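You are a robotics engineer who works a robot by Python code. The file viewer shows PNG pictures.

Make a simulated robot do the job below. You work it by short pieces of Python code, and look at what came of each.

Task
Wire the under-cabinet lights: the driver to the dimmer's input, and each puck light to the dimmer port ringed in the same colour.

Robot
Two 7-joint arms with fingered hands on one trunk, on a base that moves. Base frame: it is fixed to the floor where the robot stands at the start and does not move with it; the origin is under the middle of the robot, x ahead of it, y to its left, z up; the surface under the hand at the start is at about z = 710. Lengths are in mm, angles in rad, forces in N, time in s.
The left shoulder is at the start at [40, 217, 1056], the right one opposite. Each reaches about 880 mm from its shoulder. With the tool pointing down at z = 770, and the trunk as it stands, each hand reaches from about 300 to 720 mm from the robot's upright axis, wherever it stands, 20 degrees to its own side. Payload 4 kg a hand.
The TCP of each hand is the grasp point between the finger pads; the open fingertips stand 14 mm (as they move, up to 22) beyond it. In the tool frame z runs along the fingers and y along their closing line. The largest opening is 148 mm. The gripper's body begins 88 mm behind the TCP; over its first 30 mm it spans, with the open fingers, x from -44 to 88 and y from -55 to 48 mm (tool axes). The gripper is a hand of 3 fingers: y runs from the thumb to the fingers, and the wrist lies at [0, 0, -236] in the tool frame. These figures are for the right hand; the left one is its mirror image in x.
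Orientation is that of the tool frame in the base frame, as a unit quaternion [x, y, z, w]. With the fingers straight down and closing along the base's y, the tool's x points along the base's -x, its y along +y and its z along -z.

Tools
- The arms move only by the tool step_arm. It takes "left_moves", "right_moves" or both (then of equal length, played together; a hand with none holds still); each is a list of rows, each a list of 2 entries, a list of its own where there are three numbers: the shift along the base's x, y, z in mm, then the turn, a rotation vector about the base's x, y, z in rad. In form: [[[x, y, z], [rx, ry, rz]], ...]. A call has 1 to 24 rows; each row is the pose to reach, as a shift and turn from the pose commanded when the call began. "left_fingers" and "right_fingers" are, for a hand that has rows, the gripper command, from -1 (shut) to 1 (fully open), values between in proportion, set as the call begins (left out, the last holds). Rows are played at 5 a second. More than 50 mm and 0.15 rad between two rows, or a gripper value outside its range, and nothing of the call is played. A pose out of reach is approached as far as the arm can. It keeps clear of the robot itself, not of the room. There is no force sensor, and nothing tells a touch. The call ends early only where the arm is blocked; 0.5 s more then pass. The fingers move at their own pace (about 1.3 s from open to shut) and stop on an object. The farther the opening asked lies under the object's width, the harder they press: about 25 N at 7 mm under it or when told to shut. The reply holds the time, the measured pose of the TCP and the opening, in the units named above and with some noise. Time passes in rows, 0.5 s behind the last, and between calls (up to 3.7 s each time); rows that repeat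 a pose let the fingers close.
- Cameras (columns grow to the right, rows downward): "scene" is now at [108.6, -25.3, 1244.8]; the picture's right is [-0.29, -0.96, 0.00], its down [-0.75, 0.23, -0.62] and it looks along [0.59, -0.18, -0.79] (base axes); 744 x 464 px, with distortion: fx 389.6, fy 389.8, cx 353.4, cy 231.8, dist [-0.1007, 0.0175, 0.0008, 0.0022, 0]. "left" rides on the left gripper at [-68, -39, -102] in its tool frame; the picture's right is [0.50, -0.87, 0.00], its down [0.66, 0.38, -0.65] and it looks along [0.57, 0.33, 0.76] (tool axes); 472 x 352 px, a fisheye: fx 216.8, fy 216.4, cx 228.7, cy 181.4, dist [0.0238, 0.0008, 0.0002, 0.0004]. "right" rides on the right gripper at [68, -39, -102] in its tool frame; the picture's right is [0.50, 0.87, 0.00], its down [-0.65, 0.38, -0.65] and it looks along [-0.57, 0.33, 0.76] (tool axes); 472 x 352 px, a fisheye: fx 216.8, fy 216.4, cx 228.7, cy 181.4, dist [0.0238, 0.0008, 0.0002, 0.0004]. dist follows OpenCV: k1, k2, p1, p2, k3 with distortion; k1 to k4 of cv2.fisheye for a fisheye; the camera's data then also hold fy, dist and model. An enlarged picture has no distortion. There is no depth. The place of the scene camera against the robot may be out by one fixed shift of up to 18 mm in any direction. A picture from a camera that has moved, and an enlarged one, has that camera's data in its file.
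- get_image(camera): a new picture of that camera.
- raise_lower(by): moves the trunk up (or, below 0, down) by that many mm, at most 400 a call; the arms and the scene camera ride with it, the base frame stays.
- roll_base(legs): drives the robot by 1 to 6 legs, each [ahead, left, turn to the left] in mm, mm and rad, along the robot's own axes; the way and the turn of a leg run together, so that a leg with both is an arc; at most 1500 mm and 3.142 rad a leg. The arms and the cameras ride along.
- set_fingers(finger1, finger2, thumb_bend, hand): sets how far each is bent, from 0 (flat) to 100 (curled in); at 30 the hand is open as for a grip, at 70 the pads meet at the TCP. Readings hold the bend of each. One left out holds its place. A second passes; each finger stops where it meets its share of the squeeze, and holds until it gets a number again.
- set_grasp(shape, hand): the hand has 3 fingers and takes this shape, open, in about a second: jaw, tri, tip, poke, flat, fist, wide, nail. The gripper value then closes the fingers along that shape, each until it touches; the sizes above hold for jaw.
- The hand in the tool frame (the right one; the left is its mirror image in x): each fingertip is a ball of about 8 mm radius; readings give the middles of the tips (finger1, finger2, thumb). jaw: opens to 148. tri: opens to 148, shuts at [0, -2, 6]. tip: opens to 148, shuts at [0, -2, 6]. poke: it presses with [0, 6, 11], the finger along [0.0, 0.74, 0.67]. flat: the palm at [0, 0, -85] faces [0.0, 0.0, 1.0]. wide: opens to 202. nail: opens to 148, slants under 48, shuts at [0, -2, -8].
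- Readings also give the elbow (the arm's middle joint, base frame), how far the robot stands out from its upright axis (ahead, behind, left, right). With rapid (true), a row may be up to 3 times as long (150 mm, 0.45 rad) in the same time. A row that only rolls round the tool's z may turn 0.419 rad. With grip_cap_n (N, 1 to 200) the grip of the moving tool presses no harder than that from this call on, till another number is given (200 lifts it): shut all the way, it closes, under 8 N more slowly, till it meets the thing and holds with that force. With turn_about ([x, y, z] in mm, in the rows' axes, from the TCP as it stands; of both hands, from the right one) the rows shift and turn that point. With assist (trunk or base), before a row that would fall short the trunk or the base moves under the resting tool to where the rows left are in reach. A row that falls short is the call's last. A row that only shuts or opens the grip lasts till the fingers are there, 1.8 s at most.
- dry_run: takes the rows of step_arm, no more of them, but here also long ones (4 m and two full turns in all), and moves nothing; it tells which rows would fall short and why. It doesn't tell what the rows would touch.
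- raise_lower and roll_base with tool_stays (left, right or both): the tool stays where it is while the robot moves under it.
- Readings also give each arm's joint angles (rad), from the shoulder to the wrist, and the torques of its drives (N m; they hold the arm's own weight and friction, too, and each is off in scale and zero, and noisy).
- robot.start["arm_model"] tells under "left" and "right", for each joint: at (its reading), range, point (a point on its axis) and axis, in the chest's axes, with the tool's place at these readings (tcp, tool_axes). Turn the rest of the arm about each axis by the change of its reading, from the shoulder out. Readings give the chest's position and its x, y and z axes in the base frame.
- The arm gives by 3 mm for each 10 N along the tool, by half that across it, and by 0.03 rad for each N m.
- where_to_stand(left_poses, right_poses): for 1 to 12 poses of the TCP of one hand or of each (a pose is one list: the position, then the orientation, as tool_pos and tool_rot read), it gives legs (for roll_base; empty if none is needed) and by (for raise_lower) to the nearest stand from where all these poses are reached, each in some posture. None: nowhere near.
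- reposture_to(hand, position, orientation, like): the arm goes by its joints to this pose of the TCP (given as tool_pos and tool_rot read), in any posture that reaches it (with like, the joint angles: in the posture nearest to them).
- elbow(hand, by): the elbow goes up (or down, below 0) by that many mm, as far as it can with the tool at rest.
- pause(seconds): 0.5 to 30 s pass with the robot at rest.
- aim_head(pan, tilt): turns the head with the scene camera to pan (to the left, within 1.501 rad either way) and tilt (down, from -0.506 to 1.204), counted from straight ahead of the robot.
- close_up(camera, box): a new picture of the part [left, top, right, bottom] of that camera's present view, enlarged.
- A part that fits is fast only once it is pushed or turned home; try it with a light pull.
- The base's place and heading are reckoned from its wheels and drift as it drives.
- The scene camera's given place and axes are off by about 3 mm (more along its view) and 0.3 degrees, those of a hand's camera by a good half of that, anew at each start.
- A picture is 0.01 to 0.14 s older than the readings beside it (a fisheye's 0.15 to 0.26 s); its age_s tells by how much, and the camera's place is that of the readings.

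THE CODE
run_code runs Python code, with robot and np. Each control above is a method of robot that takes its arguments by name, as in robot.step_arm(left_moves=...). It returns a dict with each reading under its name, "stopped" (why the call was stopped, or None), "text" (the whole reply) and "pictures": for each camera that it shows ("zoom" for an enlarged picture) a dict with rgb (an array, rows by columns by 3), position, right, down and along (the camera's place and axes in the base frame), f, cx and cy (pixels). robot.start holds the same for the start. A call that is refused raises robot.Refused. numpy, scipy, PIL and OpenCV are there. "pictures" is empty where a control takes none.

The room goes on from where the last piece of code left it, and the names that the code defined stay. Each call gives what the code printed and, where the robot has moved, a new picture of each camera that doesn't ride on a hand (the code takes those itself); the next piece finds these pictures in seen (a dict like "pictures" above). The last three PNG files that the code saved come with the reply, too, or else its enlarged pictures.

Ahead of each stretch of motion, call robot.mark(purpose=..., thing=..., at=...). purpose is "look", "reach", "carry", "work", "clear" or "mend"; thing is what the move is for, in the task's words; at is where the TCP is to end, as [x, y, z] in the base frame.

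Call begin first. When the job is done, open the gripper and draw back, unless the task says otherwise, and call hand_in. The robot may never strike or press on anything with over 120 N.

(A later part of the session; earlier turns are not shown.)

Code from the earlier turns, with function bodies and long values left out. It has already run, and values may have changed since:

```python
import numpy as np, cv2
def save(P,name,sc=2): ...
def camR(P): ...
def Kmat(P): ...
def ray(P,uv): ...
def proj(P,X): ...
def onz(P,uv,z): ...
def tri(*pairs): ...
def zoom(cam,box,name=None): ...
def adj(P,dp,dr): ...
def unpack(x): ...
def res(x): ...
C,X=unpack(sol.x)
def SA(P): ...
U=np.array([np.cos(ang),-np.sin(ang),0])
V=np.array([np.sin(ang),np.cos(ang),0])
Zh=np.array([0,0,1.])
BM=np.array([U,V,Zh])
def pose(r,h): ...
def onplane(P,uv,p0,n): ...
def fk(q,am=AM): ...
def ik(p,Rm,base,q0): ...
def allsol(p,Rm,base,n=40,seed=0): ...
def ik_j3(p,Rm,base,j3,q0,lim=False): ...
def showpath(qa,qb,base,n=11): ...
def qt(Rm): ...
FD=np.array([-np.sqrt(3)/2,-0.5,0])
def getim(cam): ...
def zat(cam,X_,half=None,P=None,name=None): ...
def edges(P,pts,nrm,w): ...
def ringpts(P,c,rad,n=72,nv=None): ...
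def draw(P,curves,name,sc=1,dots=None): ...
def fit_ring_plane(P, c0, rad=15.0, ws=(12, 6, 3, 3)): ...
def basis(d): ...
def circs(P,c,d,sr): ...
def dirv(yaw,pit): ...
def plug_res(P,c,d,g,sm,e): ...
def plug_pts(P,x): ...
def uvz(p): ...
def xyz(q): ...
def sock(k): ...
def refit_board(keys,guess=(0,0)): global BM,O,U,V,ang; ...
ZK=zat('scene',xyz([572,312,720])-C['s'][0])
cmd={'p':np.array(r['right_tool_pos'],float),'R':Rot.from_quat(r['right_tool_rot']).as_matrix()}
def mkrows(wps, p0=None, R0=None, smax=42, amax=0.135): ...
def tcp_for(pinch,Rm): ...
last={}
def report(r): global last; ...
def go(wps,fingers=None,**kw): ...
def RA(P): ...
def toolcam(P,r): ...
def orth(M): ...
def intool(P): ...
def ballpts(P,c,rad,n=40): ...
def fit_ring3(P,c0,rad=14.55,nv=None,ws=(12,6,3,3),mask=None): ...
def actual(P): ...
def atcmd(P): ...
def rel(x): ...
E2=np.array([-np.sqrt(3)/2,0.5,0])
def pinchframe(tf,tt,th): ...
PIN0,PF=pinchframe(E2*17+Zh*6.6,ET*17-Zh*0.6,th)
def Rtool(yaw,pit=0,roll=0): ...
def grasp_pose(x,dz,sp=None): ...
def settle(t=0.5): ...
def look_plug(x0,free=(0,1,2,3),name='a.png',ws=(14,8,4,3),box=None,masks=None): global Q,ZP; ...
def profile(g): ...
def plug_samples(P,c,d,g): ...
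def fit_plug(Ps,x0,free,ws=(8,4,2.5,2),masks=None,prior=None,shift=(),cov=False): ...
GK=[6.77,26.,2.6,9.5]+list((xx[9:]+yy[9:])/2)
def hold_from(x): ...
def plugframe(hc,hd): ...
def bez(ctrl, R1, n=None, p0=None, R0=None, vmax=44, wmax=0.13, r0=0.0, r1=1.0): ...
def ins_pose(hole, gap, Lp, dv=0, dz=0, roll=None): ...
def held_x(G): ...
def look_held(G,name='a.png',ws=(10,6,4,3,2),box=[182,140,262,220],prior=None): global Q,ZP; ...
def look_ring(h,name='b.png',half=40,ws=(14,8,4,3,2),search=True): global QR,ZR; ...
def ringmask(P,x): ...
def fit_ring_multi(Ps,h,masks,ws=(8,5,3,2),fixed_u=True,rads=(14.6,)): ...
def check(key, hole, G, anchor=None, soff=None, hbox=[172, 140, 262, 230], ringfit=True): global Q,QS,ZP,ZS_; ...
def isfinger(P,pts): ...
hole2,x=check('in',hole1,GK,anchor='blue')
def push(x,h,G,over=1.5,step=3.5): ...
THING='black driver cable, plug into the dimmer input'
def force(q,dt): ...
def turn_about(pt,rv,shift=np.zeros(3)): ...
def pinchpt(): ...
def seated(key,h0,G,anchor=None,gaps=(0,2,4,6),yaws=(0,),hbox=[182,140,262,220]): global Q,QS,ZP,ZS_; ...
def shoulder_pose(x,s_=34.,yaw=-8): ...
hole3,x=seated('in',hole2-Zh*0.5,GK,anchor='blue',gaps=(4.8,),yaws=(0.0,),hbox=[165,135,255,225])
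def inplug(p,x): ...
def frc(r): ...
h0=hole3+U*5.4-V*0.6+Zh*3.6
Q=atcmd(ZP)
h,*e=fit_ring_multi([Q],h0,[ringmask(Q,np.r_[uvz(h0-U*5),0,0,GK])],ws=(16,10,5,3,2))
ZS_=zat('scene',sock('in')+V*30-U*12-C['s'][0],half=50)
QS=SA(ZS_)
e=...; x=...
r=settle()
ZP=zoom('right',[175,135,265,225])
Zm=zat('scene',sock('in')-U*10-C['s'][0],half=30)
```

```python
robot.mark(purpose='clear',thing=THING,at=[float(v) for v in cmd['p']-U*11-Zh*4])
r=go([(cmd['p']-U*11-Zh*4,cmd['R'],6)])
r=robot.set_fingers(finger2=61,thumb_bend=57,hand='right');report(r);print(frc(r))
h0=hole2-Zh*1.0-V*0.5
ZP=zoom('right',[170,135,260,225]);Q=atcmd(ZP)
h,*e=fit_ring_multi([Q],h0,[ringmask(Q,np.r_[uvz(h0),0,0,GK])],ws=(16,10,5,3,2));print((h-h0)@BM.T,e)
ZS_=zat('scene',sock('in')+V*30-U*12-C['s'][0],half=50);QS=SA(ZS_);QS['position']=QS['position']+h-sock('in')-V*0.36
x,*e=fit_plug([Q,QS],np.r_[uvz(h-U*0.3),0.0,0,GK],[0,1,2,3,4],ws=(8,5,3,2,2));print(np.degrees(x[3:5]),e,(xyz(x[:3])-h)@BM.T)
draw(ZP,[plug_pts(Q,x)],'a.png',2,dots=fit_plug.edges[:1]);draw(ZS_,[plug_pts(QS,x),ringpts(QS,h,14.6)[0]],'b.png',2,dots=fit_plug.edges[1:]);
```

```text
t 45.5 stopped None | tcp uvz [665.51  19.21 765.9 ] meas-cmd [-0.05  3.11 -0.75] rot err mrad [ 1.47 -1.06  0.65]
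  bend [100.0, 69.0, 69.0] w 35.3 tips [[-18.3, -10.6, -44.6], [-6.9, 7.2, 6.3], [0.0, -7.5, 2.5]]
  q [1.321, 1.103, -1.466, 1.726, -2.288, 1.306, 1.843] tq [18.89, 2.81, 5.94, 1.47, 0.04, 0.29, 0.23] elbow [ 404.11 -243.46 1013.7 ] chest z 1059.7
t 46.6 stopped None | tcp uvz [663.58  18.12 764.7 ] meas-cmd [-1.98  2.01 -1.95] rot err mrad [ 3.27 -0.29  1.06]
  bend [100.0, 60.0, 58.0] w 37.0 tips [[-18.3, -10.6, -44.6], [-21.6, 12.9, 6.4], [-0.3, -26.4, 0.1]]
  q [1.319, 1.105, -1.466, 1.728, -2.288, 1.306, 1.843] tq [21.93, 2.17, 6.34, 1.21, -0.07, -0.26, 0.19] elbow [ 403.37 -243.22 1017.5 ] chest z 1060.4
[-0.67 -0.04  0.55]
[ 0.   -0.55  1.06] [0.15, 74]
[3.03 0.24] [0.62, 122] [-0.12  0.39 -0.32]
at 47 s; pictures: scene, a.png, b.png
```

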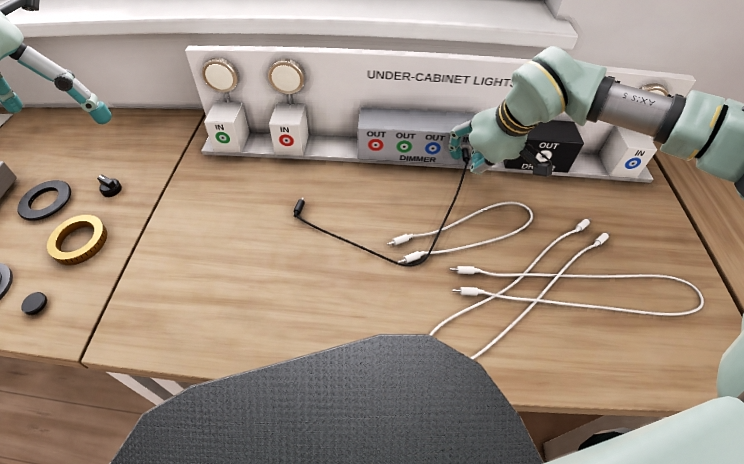

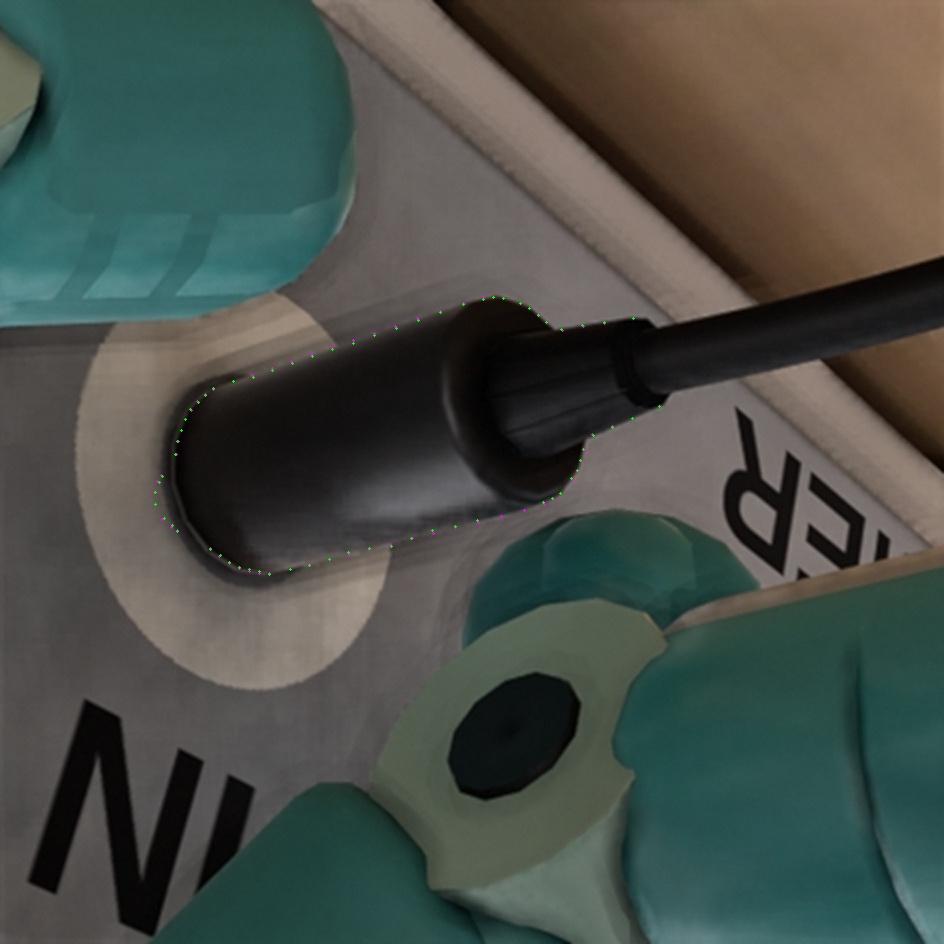

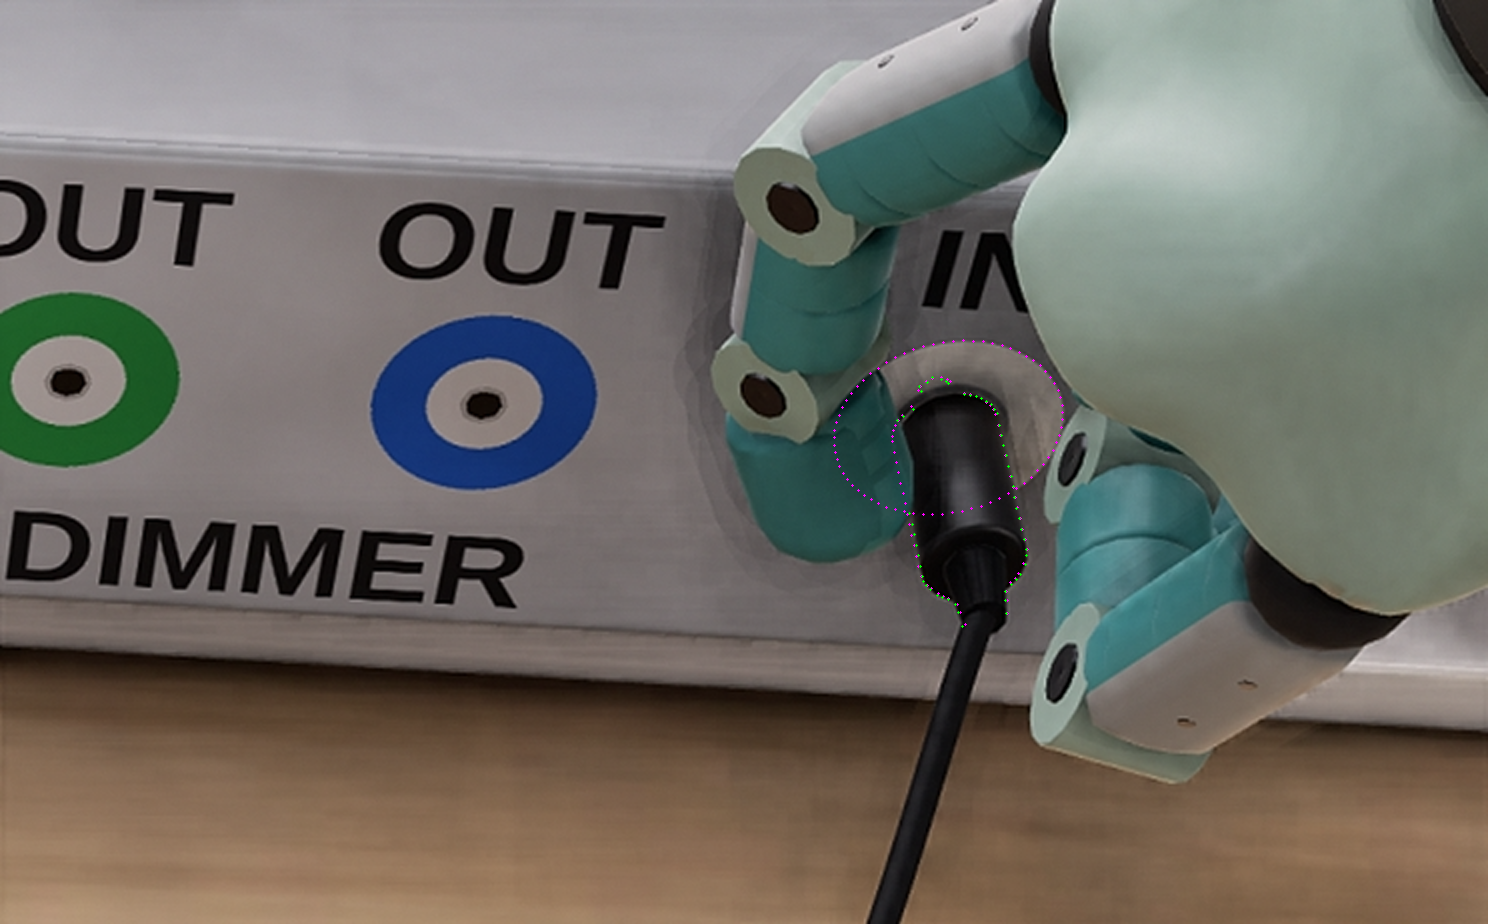

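```python
def scene_plug(guess,G,name='b.png',tail=None):
    global ZK
    g=np.array(guess,float);ZK=zat('scene',xyz(g[:3])-dirv(g[3],0)*12-C['s'][0],half=40);Q_=SA(ZK);best=None
    for du in (0,-4,4):
      for dv in (0,-4,4):
        for dy in (0,-.25,.25):
            try: x,e,n=fit_plug([Q_],np.r_[g[:3]+[du,dv,0],g[3]+dy,0,G],[0,1,3],ws=(22,12,6,3,2))
            except Exception: continue
            if best is None or n/(e+0.3)>best[2]/(best[1]+0.3): best=(x,e,n)
            if best[1]<0.6 and best[2]>60: break
        if best and best[1]<0.6 and best[2]>60: break
      if best and best[1]<0.6 and best[2]>60: break
    print('scene plug',best[0][:4],best[1:]);draw(ZK,[plug_pts(Q_,best[0])],name);return best[0]
Sx=SA(getim('scene'));print(uvz(onz(Sx,(302,201),721)),uvz(onz(Sx,(297,214),721)))
a=uvz(onz(Sx,(302,201),721))
K1=scene_plug([a[0],a[1],721.0,-0.2],GK)
PO=np.array([-1.5,1.2,-2.0])
K1c=K1.copy();K1c[:3]+=PO
pg_,Rg=grasp_pose(K1c,3.2)
ph=pg_+Zh*42
wp=bez([cmd['p']+Zh*90-U*35,ph+Zh*110,ph],Rg,r0=0.1,r1=0.9)
print(len(wp),robot.dry_run(right_moves=mkrows(wp+[(pg_,Rg)],amax=0.149))['text'])
```

```text
[586.11 322.65 721.  ] [553.99 326.42 721.  ]
scene plug [584.12 323.34 721.    -0.16] (0.28, 69)
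11 every row is in reach
right fingertips at the last pose, as now bent (base frame): [[634.0, 90.0, 769.0], [658.0, 115.0, 725.0], [636.0, 76.0, 719.0]]
at 47 s; pictures: scene, b.png
```

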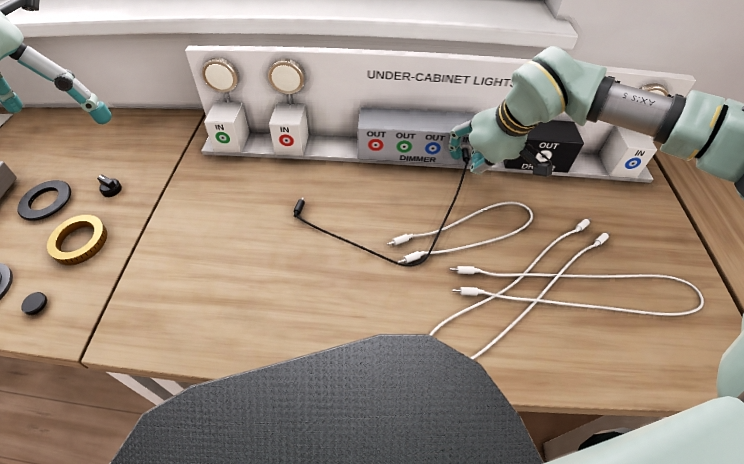

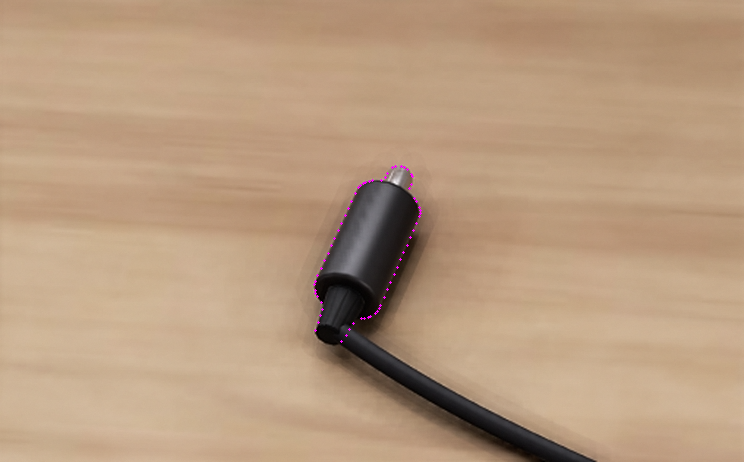

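```python
def hover_look(x0,name='a.png',half=45):
    global ZP,Q
    P=atcmd(getim('right'));ZP=zat('right',xyz(x0[:3])-dirv(x0[3],0)*12,half=half,P=P);Q=atcmd(ZP);best=None
    for dv,dz in ((0,0),(2,0),(-2,0),(0,2),(0,-2)):
        xx=x0.copy();xx[1]+=dv;xx[2]+=dz
        try: x,e,n=fit_plug([Q],xx,[0,1,2,3],ws=(20,12,6,3,2))
        except Exception: continue
        if best is None or n/(e+0.3)>best[2]/(best[1]+0.3): best=(x,e,n,fit_plug.edges)
        if best[1]<0.35 and best[2]>55: break
    x=best[0];print('plug',x[:4],'change',(x-x0)[:4],best[1:3],'rel',rel(x));draw(ZP,[plug_pts(Q,x)],name,2,dots=best[3]);return x
robot.mark(purpose='reach',thing='black driver cable, second plug',at=[float(v) for v in pg_])
r=go(wp,amax=0.149);r=settle()
K1c=hover_look(K1c)
```

```text
t 50.1 stopped None | tcp uvz [552.94 331.33 763.6 ] meas-cmd [-1.94  2.99 -0.51] rot err mrad [ 3.7  -1.99  4.65]
  bend [100.0, 61.0, 58.0] w 35.3 tips [[-18.3, -10.6, -44.6], [-22.3, 12.1, 5.7], [-0.6, -25.0, -0.8]]
  q [1.417, 0.379, -1.576, 1.721, -2.632, 1.679, 2.423] tq [27.32, 0.11, 6.25, 0.3, -0.17, -0.32, 0.19] elbow [476.4    6.73 998.3 ] chest z 1051.7
t 50.6 stopped None | tcp uvz [553.14 331.09 763.5 ] meas-cmd [-1.74  2.75 -0.61] rot err mrad [ 3.7  -1.99  4.65]
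  bend [100.0, 61.0, 58.0] w 35.3 tips [[-18.3, -10.6, -44.6], [-22.3, 12.1, 5.7], [-0.6, -25.0, -0.8]]
  q [1.417, 0.38, -1.576, 1.721, -2.632, 1.677, 2.423] tq [27.94, 0.21, 6.55, 0.54, -0.3, -0.16, 0.2] elbow [475.62   4.91 997.5 ] chest z 1051.7
plug [583.48 319.7  719.46  -0.17] change [ 0.86 -4.84  0.46 -0.01] (0.35, 74) rel [20.67  4.44 44.74]
at 51 s; pictures: scene, a.png
```

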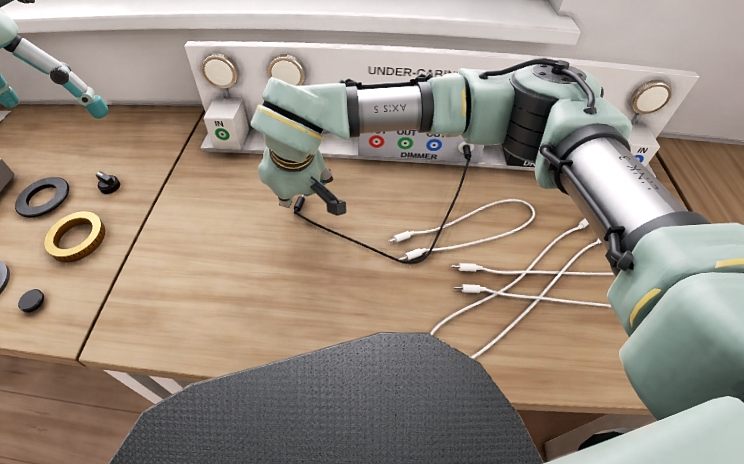

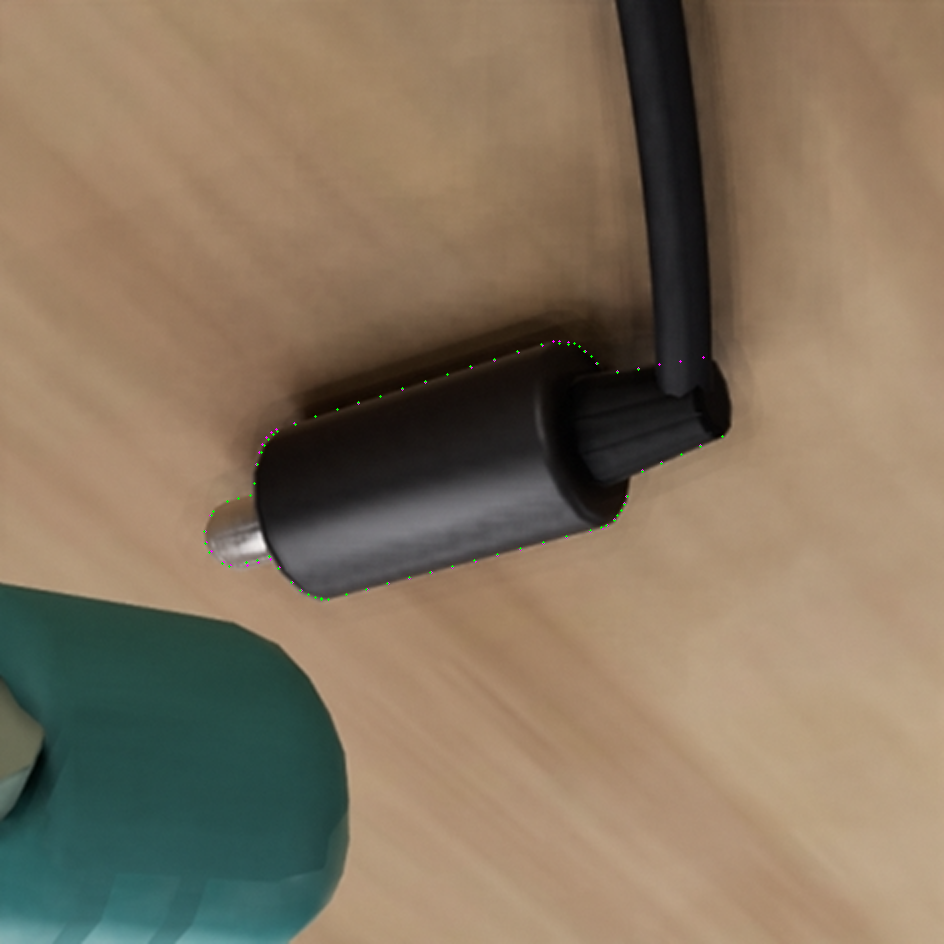

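```python
def descend(xc,dz,sp=None):
    pg_,Rg=grasp_pose(xc,dz,sp)
    r=go([(pg_+Zh*20,Rg,30),(pg_+Zh*6,Rg,16),(pg_,Rg,6)]);r=settle()
    return look_plug(xc,ws=(16,10,5,3,2))
x=descend(K1c,3.2)
```

```text
t 51.7 stopped None | tcp uvz [554.35 325.11 721.6 ] meas-cmd [-1.43  1.35 -0.98] rot err mrad [ 1.36  1.95 -2.19]
  bend [100.0, 61.0, 58.0] w 35.3 tips [[-18.3, -10.6, -44.6], [-22.3, 12.1, 5.7], [-0.6, -25.0, -0.8]]
  q [1.337, 0.38, -1.593, 1.689, -2.69, 1.625, 2.45] tq [26.47, -0.34, 6.5, 1.5, -0.28, -0.16, 0.18] elbow [468.75   2.16 969.4 ] chest z 1051.7
t 52.2 stopped None | tcp uvz [553.96 324.74 721.5 ] meas-cmd [-1.82  0.98 -1.08] rot err mrad [ 1.36  1.95 -2.19]
  bend [100.0, 61.0, 58.0] w 35.3 tips [[-18.3, -10.6, -44.6], [-22.3, 12.1, 5.7], [-0.6, -25.0, -0.8]]
  q [1.337, 0.382, -1.593, 1.693, -2.69, 1.627, 2.45] tq [27.84, 0.54, 6.27, 0.95, -0.23, -0.22, 0.17] elbow [468.75   2.16 969.4 ] chest z 1051.7
plug [583.7  321.04 720.35  -0.17   0.  ] [0.24, 58] rel [18.99 -1.28  2.31]
at 52 s; pictures: scene, a.png
```

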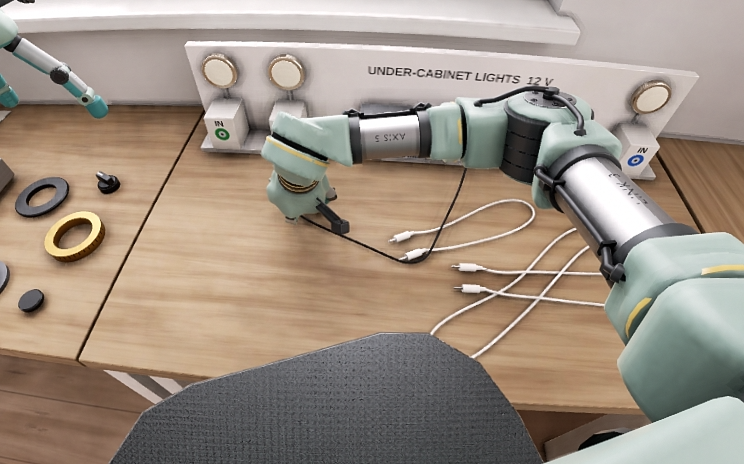

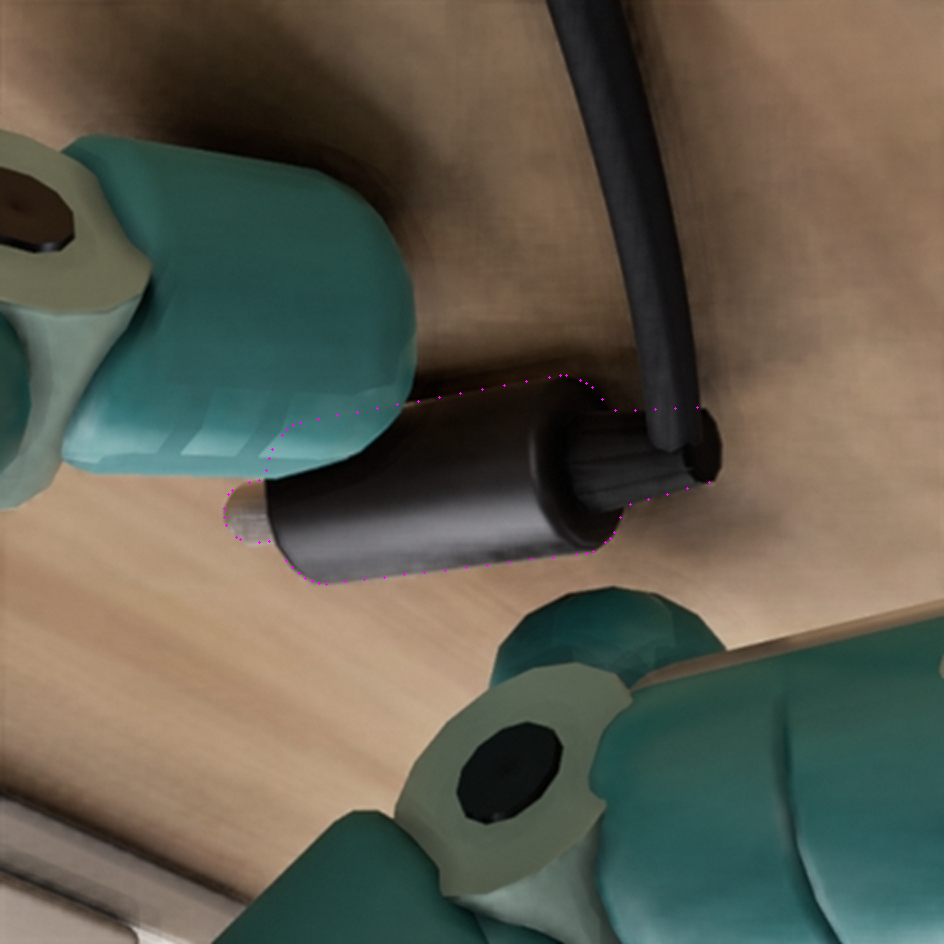

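```python
r=robot.set_fingers(finger2=70,thumb_bend=70,hand='right');report(r)
HC0,HD0=np.array([-20.63,-7.47,12.1]),np.array([-0.832,-0.492,0.255]);HD0/=np.linalg.norm(HD0)
hc,hd=HC0.copy(),HD0.copy();HF=plugframe(hc,hd)
HOFF=np.array([-2.5,-2.3,0.3]);hole=sock('drv')+HOFF@BM
p1,R1=ins_pose(hole,25,9.5,dv=35,dz=20)
wp=[(cmd['p']+Zh*8,cmd['R'])];wp+=bez([cmd['p']+Zh*230,p1+Zh*170-U*110+V*30,p1],R1,p0=wp[0][0],R0=cmd['R'],r0=0.1);print(len(wp))
pe,Re=ins_pose(hole,-5,9.5)
dr=robot.dry_run(right_moves=mkrows(wp+[(pe,Re)],amax=0.149))['text'];print(dr)
assert dr.startswith('every row')
robot.mark(purpose='carry',thing='black driver cable, second plug, to the driver output',at=[float(v) for v in pe])
r=go(wp,amax=0.149);r=settle()
x=look_held(GK,ws=(24,16,10,6,4,3,2))
hole1=look_ring(hole)
```

```text
t 53.7 stopped None | tcp uvz [552.75 326.41 721.9 ] meas-cmd [-3.03  2.65 -0.68] rot err mrad [ 2.09  0.14 -2.22]
  bend [100.0, 70.0, 78.0] w 31.4 tips [[-18.3, -10.6, -44.6], [-7.8, -0.2, 6.6], [0.1, 6.0, -6.4]]
  q [1.337, 0.382, -1.592, 1.695, -2.69, 1.627, 2.452] tq [25.23, 1.18, 5.31, 0.72, -0.1, 0.47, 0.16] elbow [468.75   2.16 969.4 ] chest z 1051.8
17
every row is in reach
right fingertips at the last pose, as now bent (base frame): [[578.0, -381.0, 819.0], [581.0, -377.0, 766.0], [569.0, -372.0, 775.0]]
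t 58.9 stopped None | tcp uvz [ 641.98 -102.56  791.4 ] meas-cmd [-0.59  1.08 -0.44] rot err mrad [ 1.6   1.92 -1.82]
  bend [100.0, 70.0, 74.0] w 32.8 tips [[-18.3, -10.6, -44.6], [-9.9, -4.3, 6.3], [0.2, 1.1, -3.3]]
  q [1.477, 1.288, -1.562, 1.703, -2.196, 1.508, 1.429] tq [18.09, 0.01, 7.31, 0.53, -0.17, -0.13, 0.22] elbow [ 361.38 -296.54 1044.5 ] chest z 1057.8
t 59.4 stopped None | tcp uvz [ 641.93 -102.15  791.6 ] meas-cmd [-0.64  1.49 -0.24] rot err mrad [ 1.6   1.92 -1.82]
  bend [100.0, 70.0, 74.0] w 32.8 tips [[-18.3, -10.6, -44.6], [-9.9, -4.3, 6.3], [0.2, 1.1, -3.3]]
  q [1.477, 1.288, -1.562, 1.705, -2.197, 1.508, 1.429] tq [17.45, 0.7, 6.63, -0.21, -0.11, -0.2, 0.19] elbow [ 361.55 -293.46 1047.9 ] chest z 1057.8
held [666.51 -98.69 786.32  -0.01  -0.01] change [0.01 0.51 0.42] [-0.85 -0.7 ] [0.0, 1] sd [0. 0. 0. 0. 0.]
ring [ 701.36 -134.31  764.61] change [ 0.36 -0.11 -1.29] (0.1, 72)
at 59 s; pictures: scene, a.png, b.png
```

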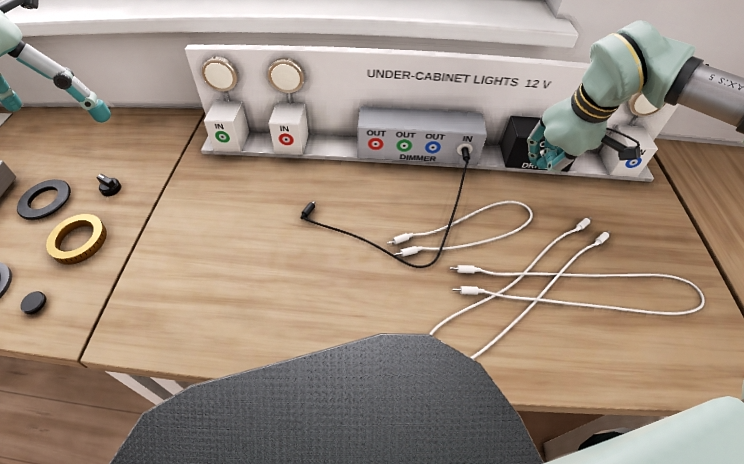

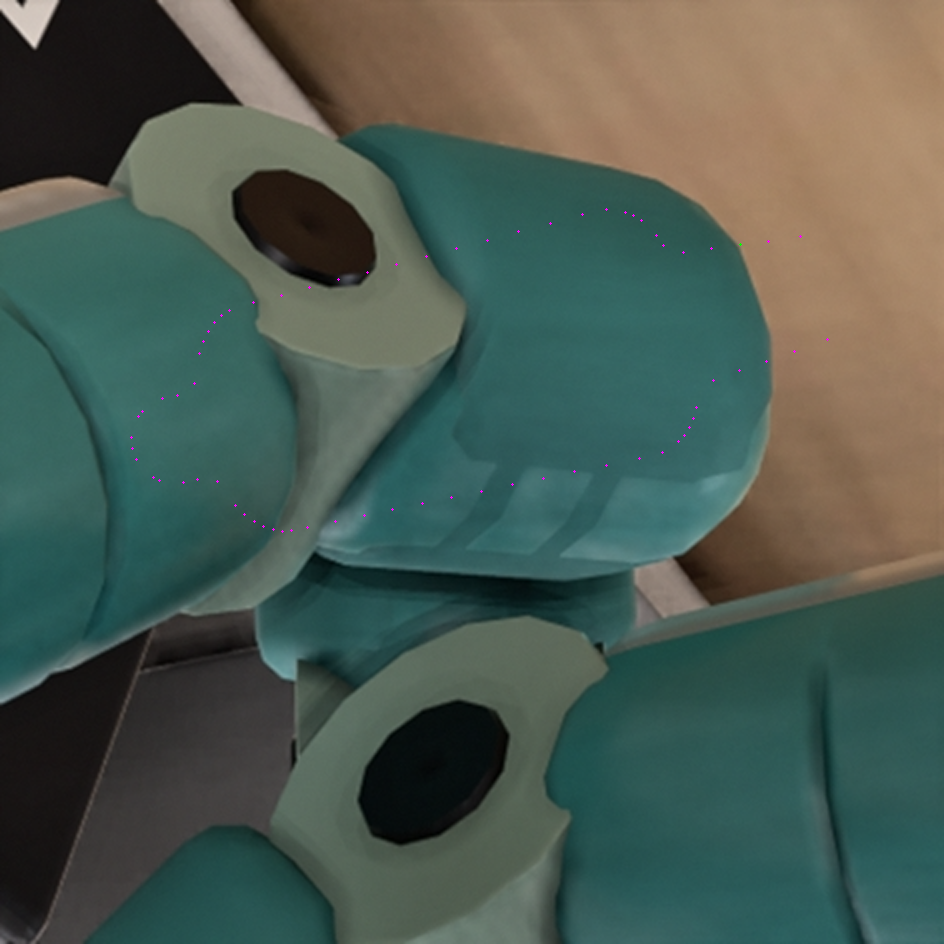

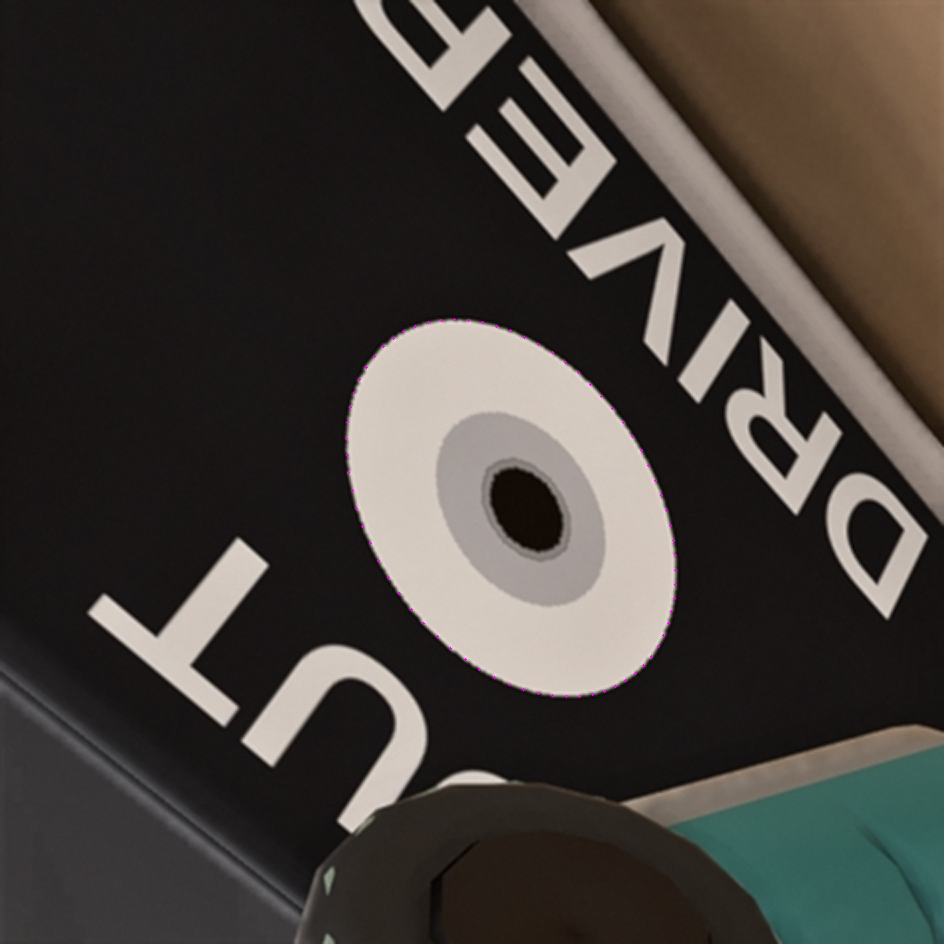

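```python
DRV_CMD=hole1.copy()
Sx=SA(getim('scene'));a=uvz(onz(Sx,(312,205),721));b_=uvz(onz(Sx,(303,217),721));print(a,b_)
K1=scene_plug([a[0],a[1],721.0,np.arctan2(*(a-b_)[1::-1])],GK)
th=np.radians(25)
TT=np.array([0,-14.,7.]);RT=14.
def set_frame(TT,zf=6.6):
    global PF,PIN0
    d=np.cos(th)*FD+np.sin(th)*Zh
    L=(E2*19+Zh*zf)-TT;L=L-d*(L@d);L/=np.linalg.norm(L)
    PF=np.array([d,L,np.cross(d,L)]).T
set_frame(TT);print(PF)
def set_pin(rb,clear=2.5):
    global PIN0
    PIN0=TT+PF[:,1]*(rb+8+clear)     # on the plug's axis' vertical, level with the thumb's tip
set_pin(6.78);SP=16.
K1c=K1.copy();K1c[:3]+=[-0.5,-2.5,-1.2]
pg_,Rg=grasp_pose(K1c,3.2);ph=pg_+Zh*42
wp=bez([cmd['p']+Zh*60-U*50,ph+Zh*100,ph],Rg,r0=0.1,r1=0.9)
print(len(wp),robot.dry_run(right_moves=mkrows(wp+[(pg_,Rg)],amax=0.149))['text'])
```

```text
[575.63 301.95 721.  ] [545.88 313.68 721.  ]
scene plug [575.46 301.56 721.    -0.42] (0.33, 73)
[[-0.78 -0.52 -0.34]
 [-0.45  0.85 -0.25]
 [ 0.42 -0.04 -0.91]]
13 every row is in reach
right fingertips at the last pose, as now bent (base frame): [[623.0, 84.0, 774.0], [632.0, 74.0, 723.0], [621.0, 84.0, 727.0]]
at 59 s; pictures: scene, b.png
```

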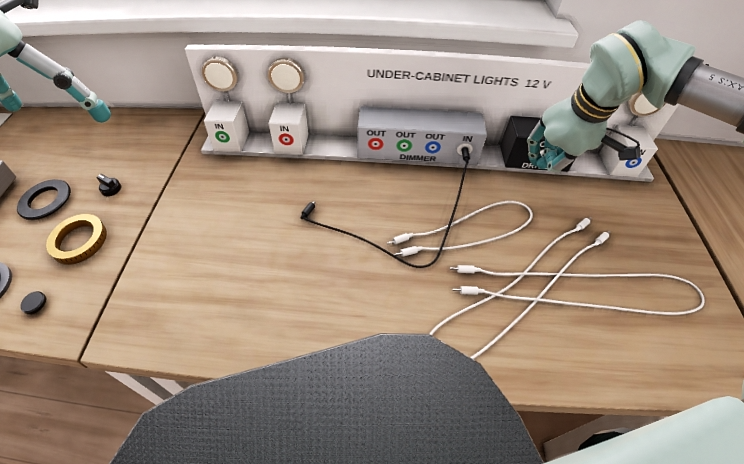

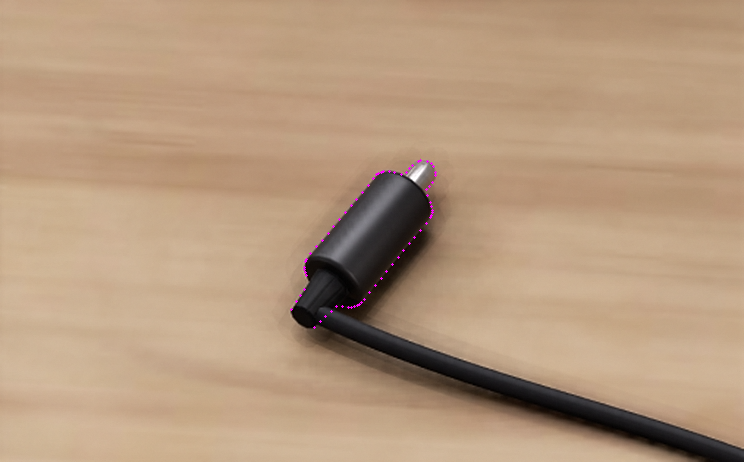

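```python
robot.mark(purpose='mend',thing='black driver cable, second plug',at=[float(v) for v in pg_])
r=go(wp,amax=0.149,fingers=-0.85)
r=robot.set_fingers(finger1=100,finger2=60,hand='right');report(r)
K1c=hover_look(K1c)
ZF7=zoom('right',[120,100,320,290],'b.png')
```

```text
t 63.2 stopped None | tcp uvz [549.68 308.27 766.1 ] meas-cmd [-0.14  3.47 -1.68] rot err mrad [ 1.06 -4.26  1.13]
  bend [68.0, 67.0, 66.0] w 12.3 tips [[11.2, 5.8, 4.6], [-11.7, 6.6, 5.7], [0.2, -14.9, 5.6]]
  q [1.529, 0.169, -1.765, 1.497, -2.62, 2.019, 2.52] tq [28.36, 0.04, 5.8, 0.01, -0.29, 0.04, 0.2] elbow [ 463.08   81.97 1039.8 ] chest z 1060.1
t 64.7 stopped None | tcp uvz [549.85 308.12 766.1 ] meas-cmd [ 0.03  3.32 -1.68] rot err mrad [-0.43 -4.9  -1.11]
  bend [92.0, 60.0, 67.0] w 24.3 tips [[-18.9, -10.6, -28.6], [-22.9, 13.0, 6.3], [0.2, -14.9, 5.6]]
  q [1.529, 0.169, -1.765, 1.497, -2.62, 2.019, 2.52] tq [29.33, 0.39, 5.97, 0.18, -0.18, 0.1, 0.15] elbow [ 463.08   81.97 1039.8 ] chest z 1060.1
plug [573.6  300.17 718.95  -0.42] change [-1.36  1.11 -0.85 -0.  ] (0.38, 72) rel [14.31 -0.52 46.05]
at 65 s; pictures: scene, a.png, b.png
```

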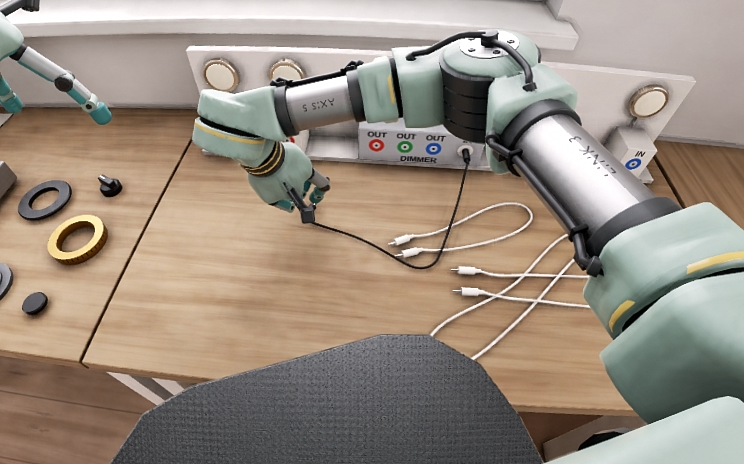

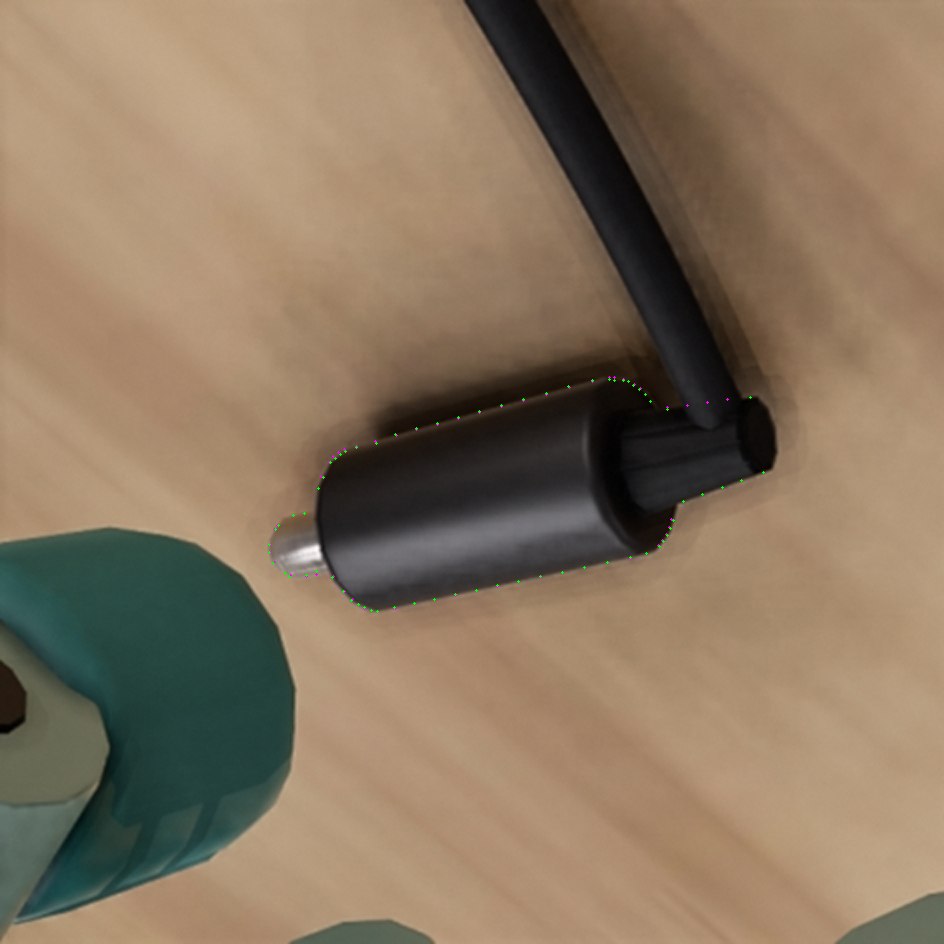

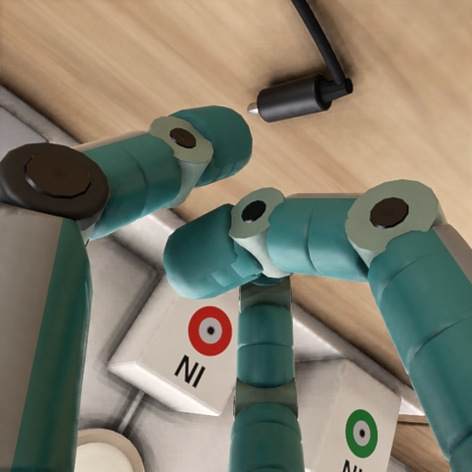

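```python
TT=np.array([0.2,-14.9,5.6]);set_frame(TT,6.7);set_pin(6.78);SP=15.
pg_,Rg=grasp_pose(K1c,3.4)
for t in last['right_fingertips']: print('tip',(pg_+Rg@np.array(t)-xyz(K1c[:3]))@Rg@PF)
x=descend(K1c,3.4)
for nm,t in [('f2',last['right_fingertips'][1]),('th',last['right_fingertips'][2])]: print(nm,inplug(t,x))
```

```text
tip [-16.41  -4.08  40.5 ]
tip [-9.22 18.43  5.39]
tip [-15.   -17.28   3.4 ]
t 65.9 stopped None | tcp uvz [550.14 307.38 722.1 ] meas-cmd [ 0.14  1.25 -2.27] rot err mrad [ 4.52 -6.93  3.55]
  bend [100.0, 60.0, 68.0] w 39.3 tips [[-17.7, -9.6, -46.7], [-22.9, 13.0, 6.3], [0.2, -14.9, 5.6]]
  q [1.431, 0.192, -1.763, 1.511, -2.7, 1.937, 2.606] tq [27.84, -0.54, 6.04, 0.16, -0.24, -0.12, 0.13] elbow [ 465.22   72.59 1007.7 ] chest z 1060.1
t 66.4 stopped None | tcp uvz [550.01 307.43 722.  ] meas-cmd [ 0.01  1.3  -2.37] rot err mrad [ 4.06 -5.03  3.29]
  bend [100.0, 60.0, 68.0] w 39.3 tips [[-17.7, -9.6, -46.7], [-22.9, 13.0, 6.3], [0.2, -14.9, 5.6]]
  q [1.431, 0.192, -1.763, 1.511, -2.7, 1.937, 2.606] tq [28.78, -0.44, 5.96, 0.78, -0.17, 0.05, 0.19] elbow [ 465.22   72.59 1007.7 ] chest z 1060.1
plug [574.79 301.96 720.03  -0.43   0.  ] [0.34, 52] rel [15.33 -2.23  2.31]
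f2 [-9.67 16.24  4.31]
th [-15.21 -19.51   2.31]
at 66 s; pictures: scene, a.png
```

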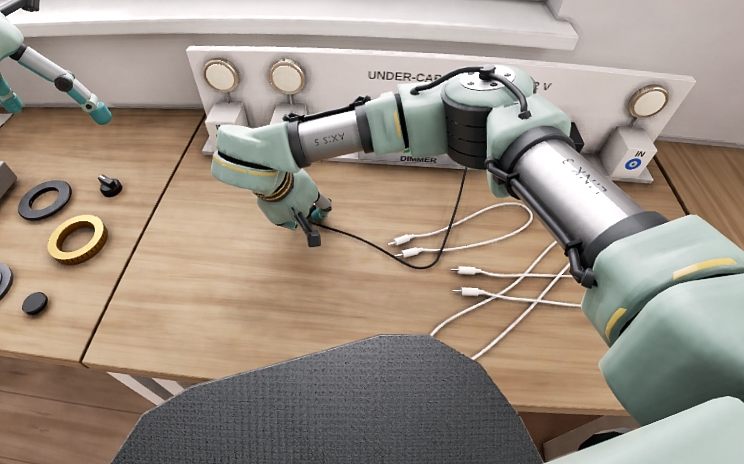

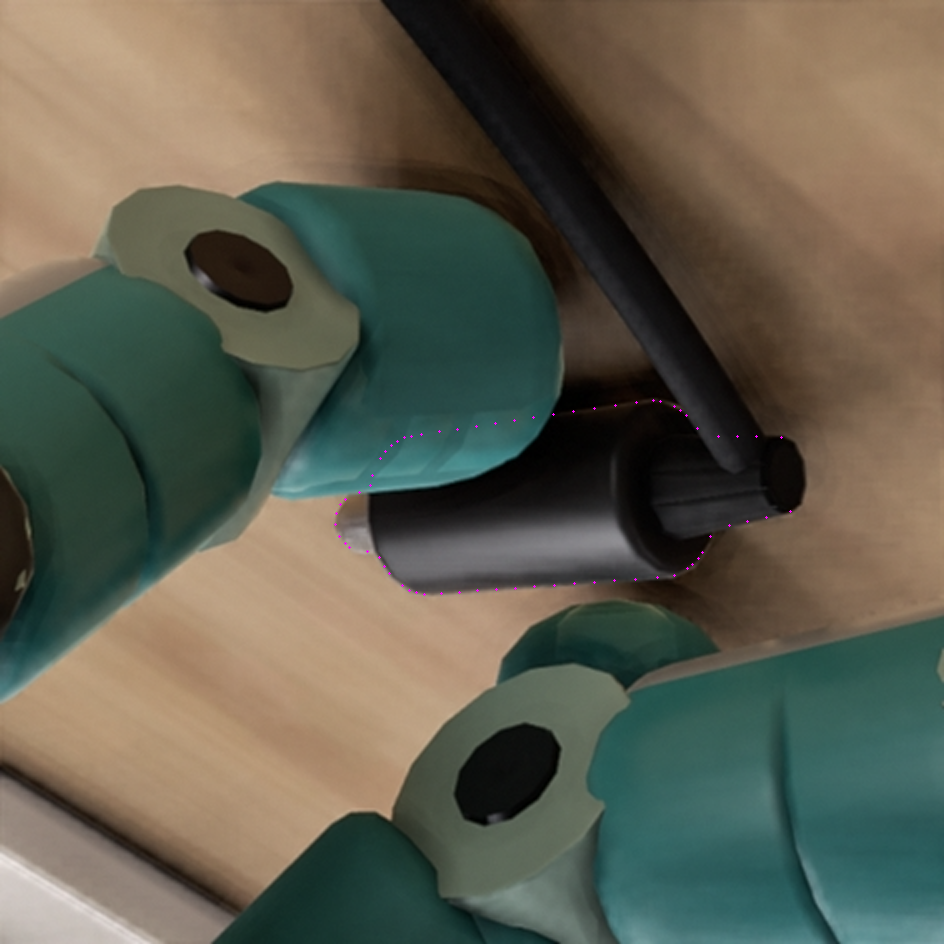

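```python
d_=dirv(x[3],0);l_=np.cross(Zh,d_)
r=go([(cmd['p']+l_*3.2-d_*0.7+Zh*0.3,cmd['R'])])
r=robot.set_fingers(finger2=71,hand='right');report(r)
def gap(r): t=np.array(r['right_fingertips']);return np.linalg.norm(t[1]-t[2])
print('gap',gap(r))
x=look_plug(x,free=(0,1,2,3,4),ws=(30,20,12,6,3,2))
for nm,t in [('f2',last['right_fingertips'][1]),('th',last['right_fingertips'][2])]: print(nm,inplug(t,x))
```

```text
t 66.9 stopped None | tcp uvz [549.83 309.51 721.8 ] meas-cmd [-0.88  0.18 -2.87] rot err mrad [ 4.06 -5.03  3.29]
  bend [100.0, 60.0, 68.0] w 39.3 tips [[-17.7, -9.6, -46.7], [-22.9, 13.0, 6.3], [0.2, -14.9, 5.6]]
  q [1.431, 0.183, -1.761, 1.499, -2.698, 1.937, 2.601] tq [29.14, -0.66, 6.24, 0.5, -0.11, 0.06, 0.19] elbow [ 467.26   76.64 1004.3 ] chest z 1060.1
t 68.2 stopped None | tcp uvz [549.45 310.44 724.5 ] meas-cmd [-1.25  1.11 -0.17] rot err mrad [ 3.5  -9.41  1.54]
  bend [100.0, 67.0, 35.0] w 40.4 tips [[-17.7, -9.6, -46.7], [-9.6, 6.8, 6.9], [0.5, -15.8, 7.4]]
  q [1.433, 0.182, -1.761, 1.499, -2.7, 1.937, 2.602] tq [26.3, -0.46, 5.37, -0.13, 0.08, 0.22, 0.17] elbow [ 463.42   76.29 1004.8 ] chest z 1060.1
gap 24.75924069918139
plug [562.67 299.24 724.54  -0.36  -0.13] [0.28, 16] rel [ 5.26  8.91 -2.62]
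f2 [-6.17 15.41 -4.89]
th [-5.23 -9.32 -4.18]
at 68 s; pictures: scene, a.png
```

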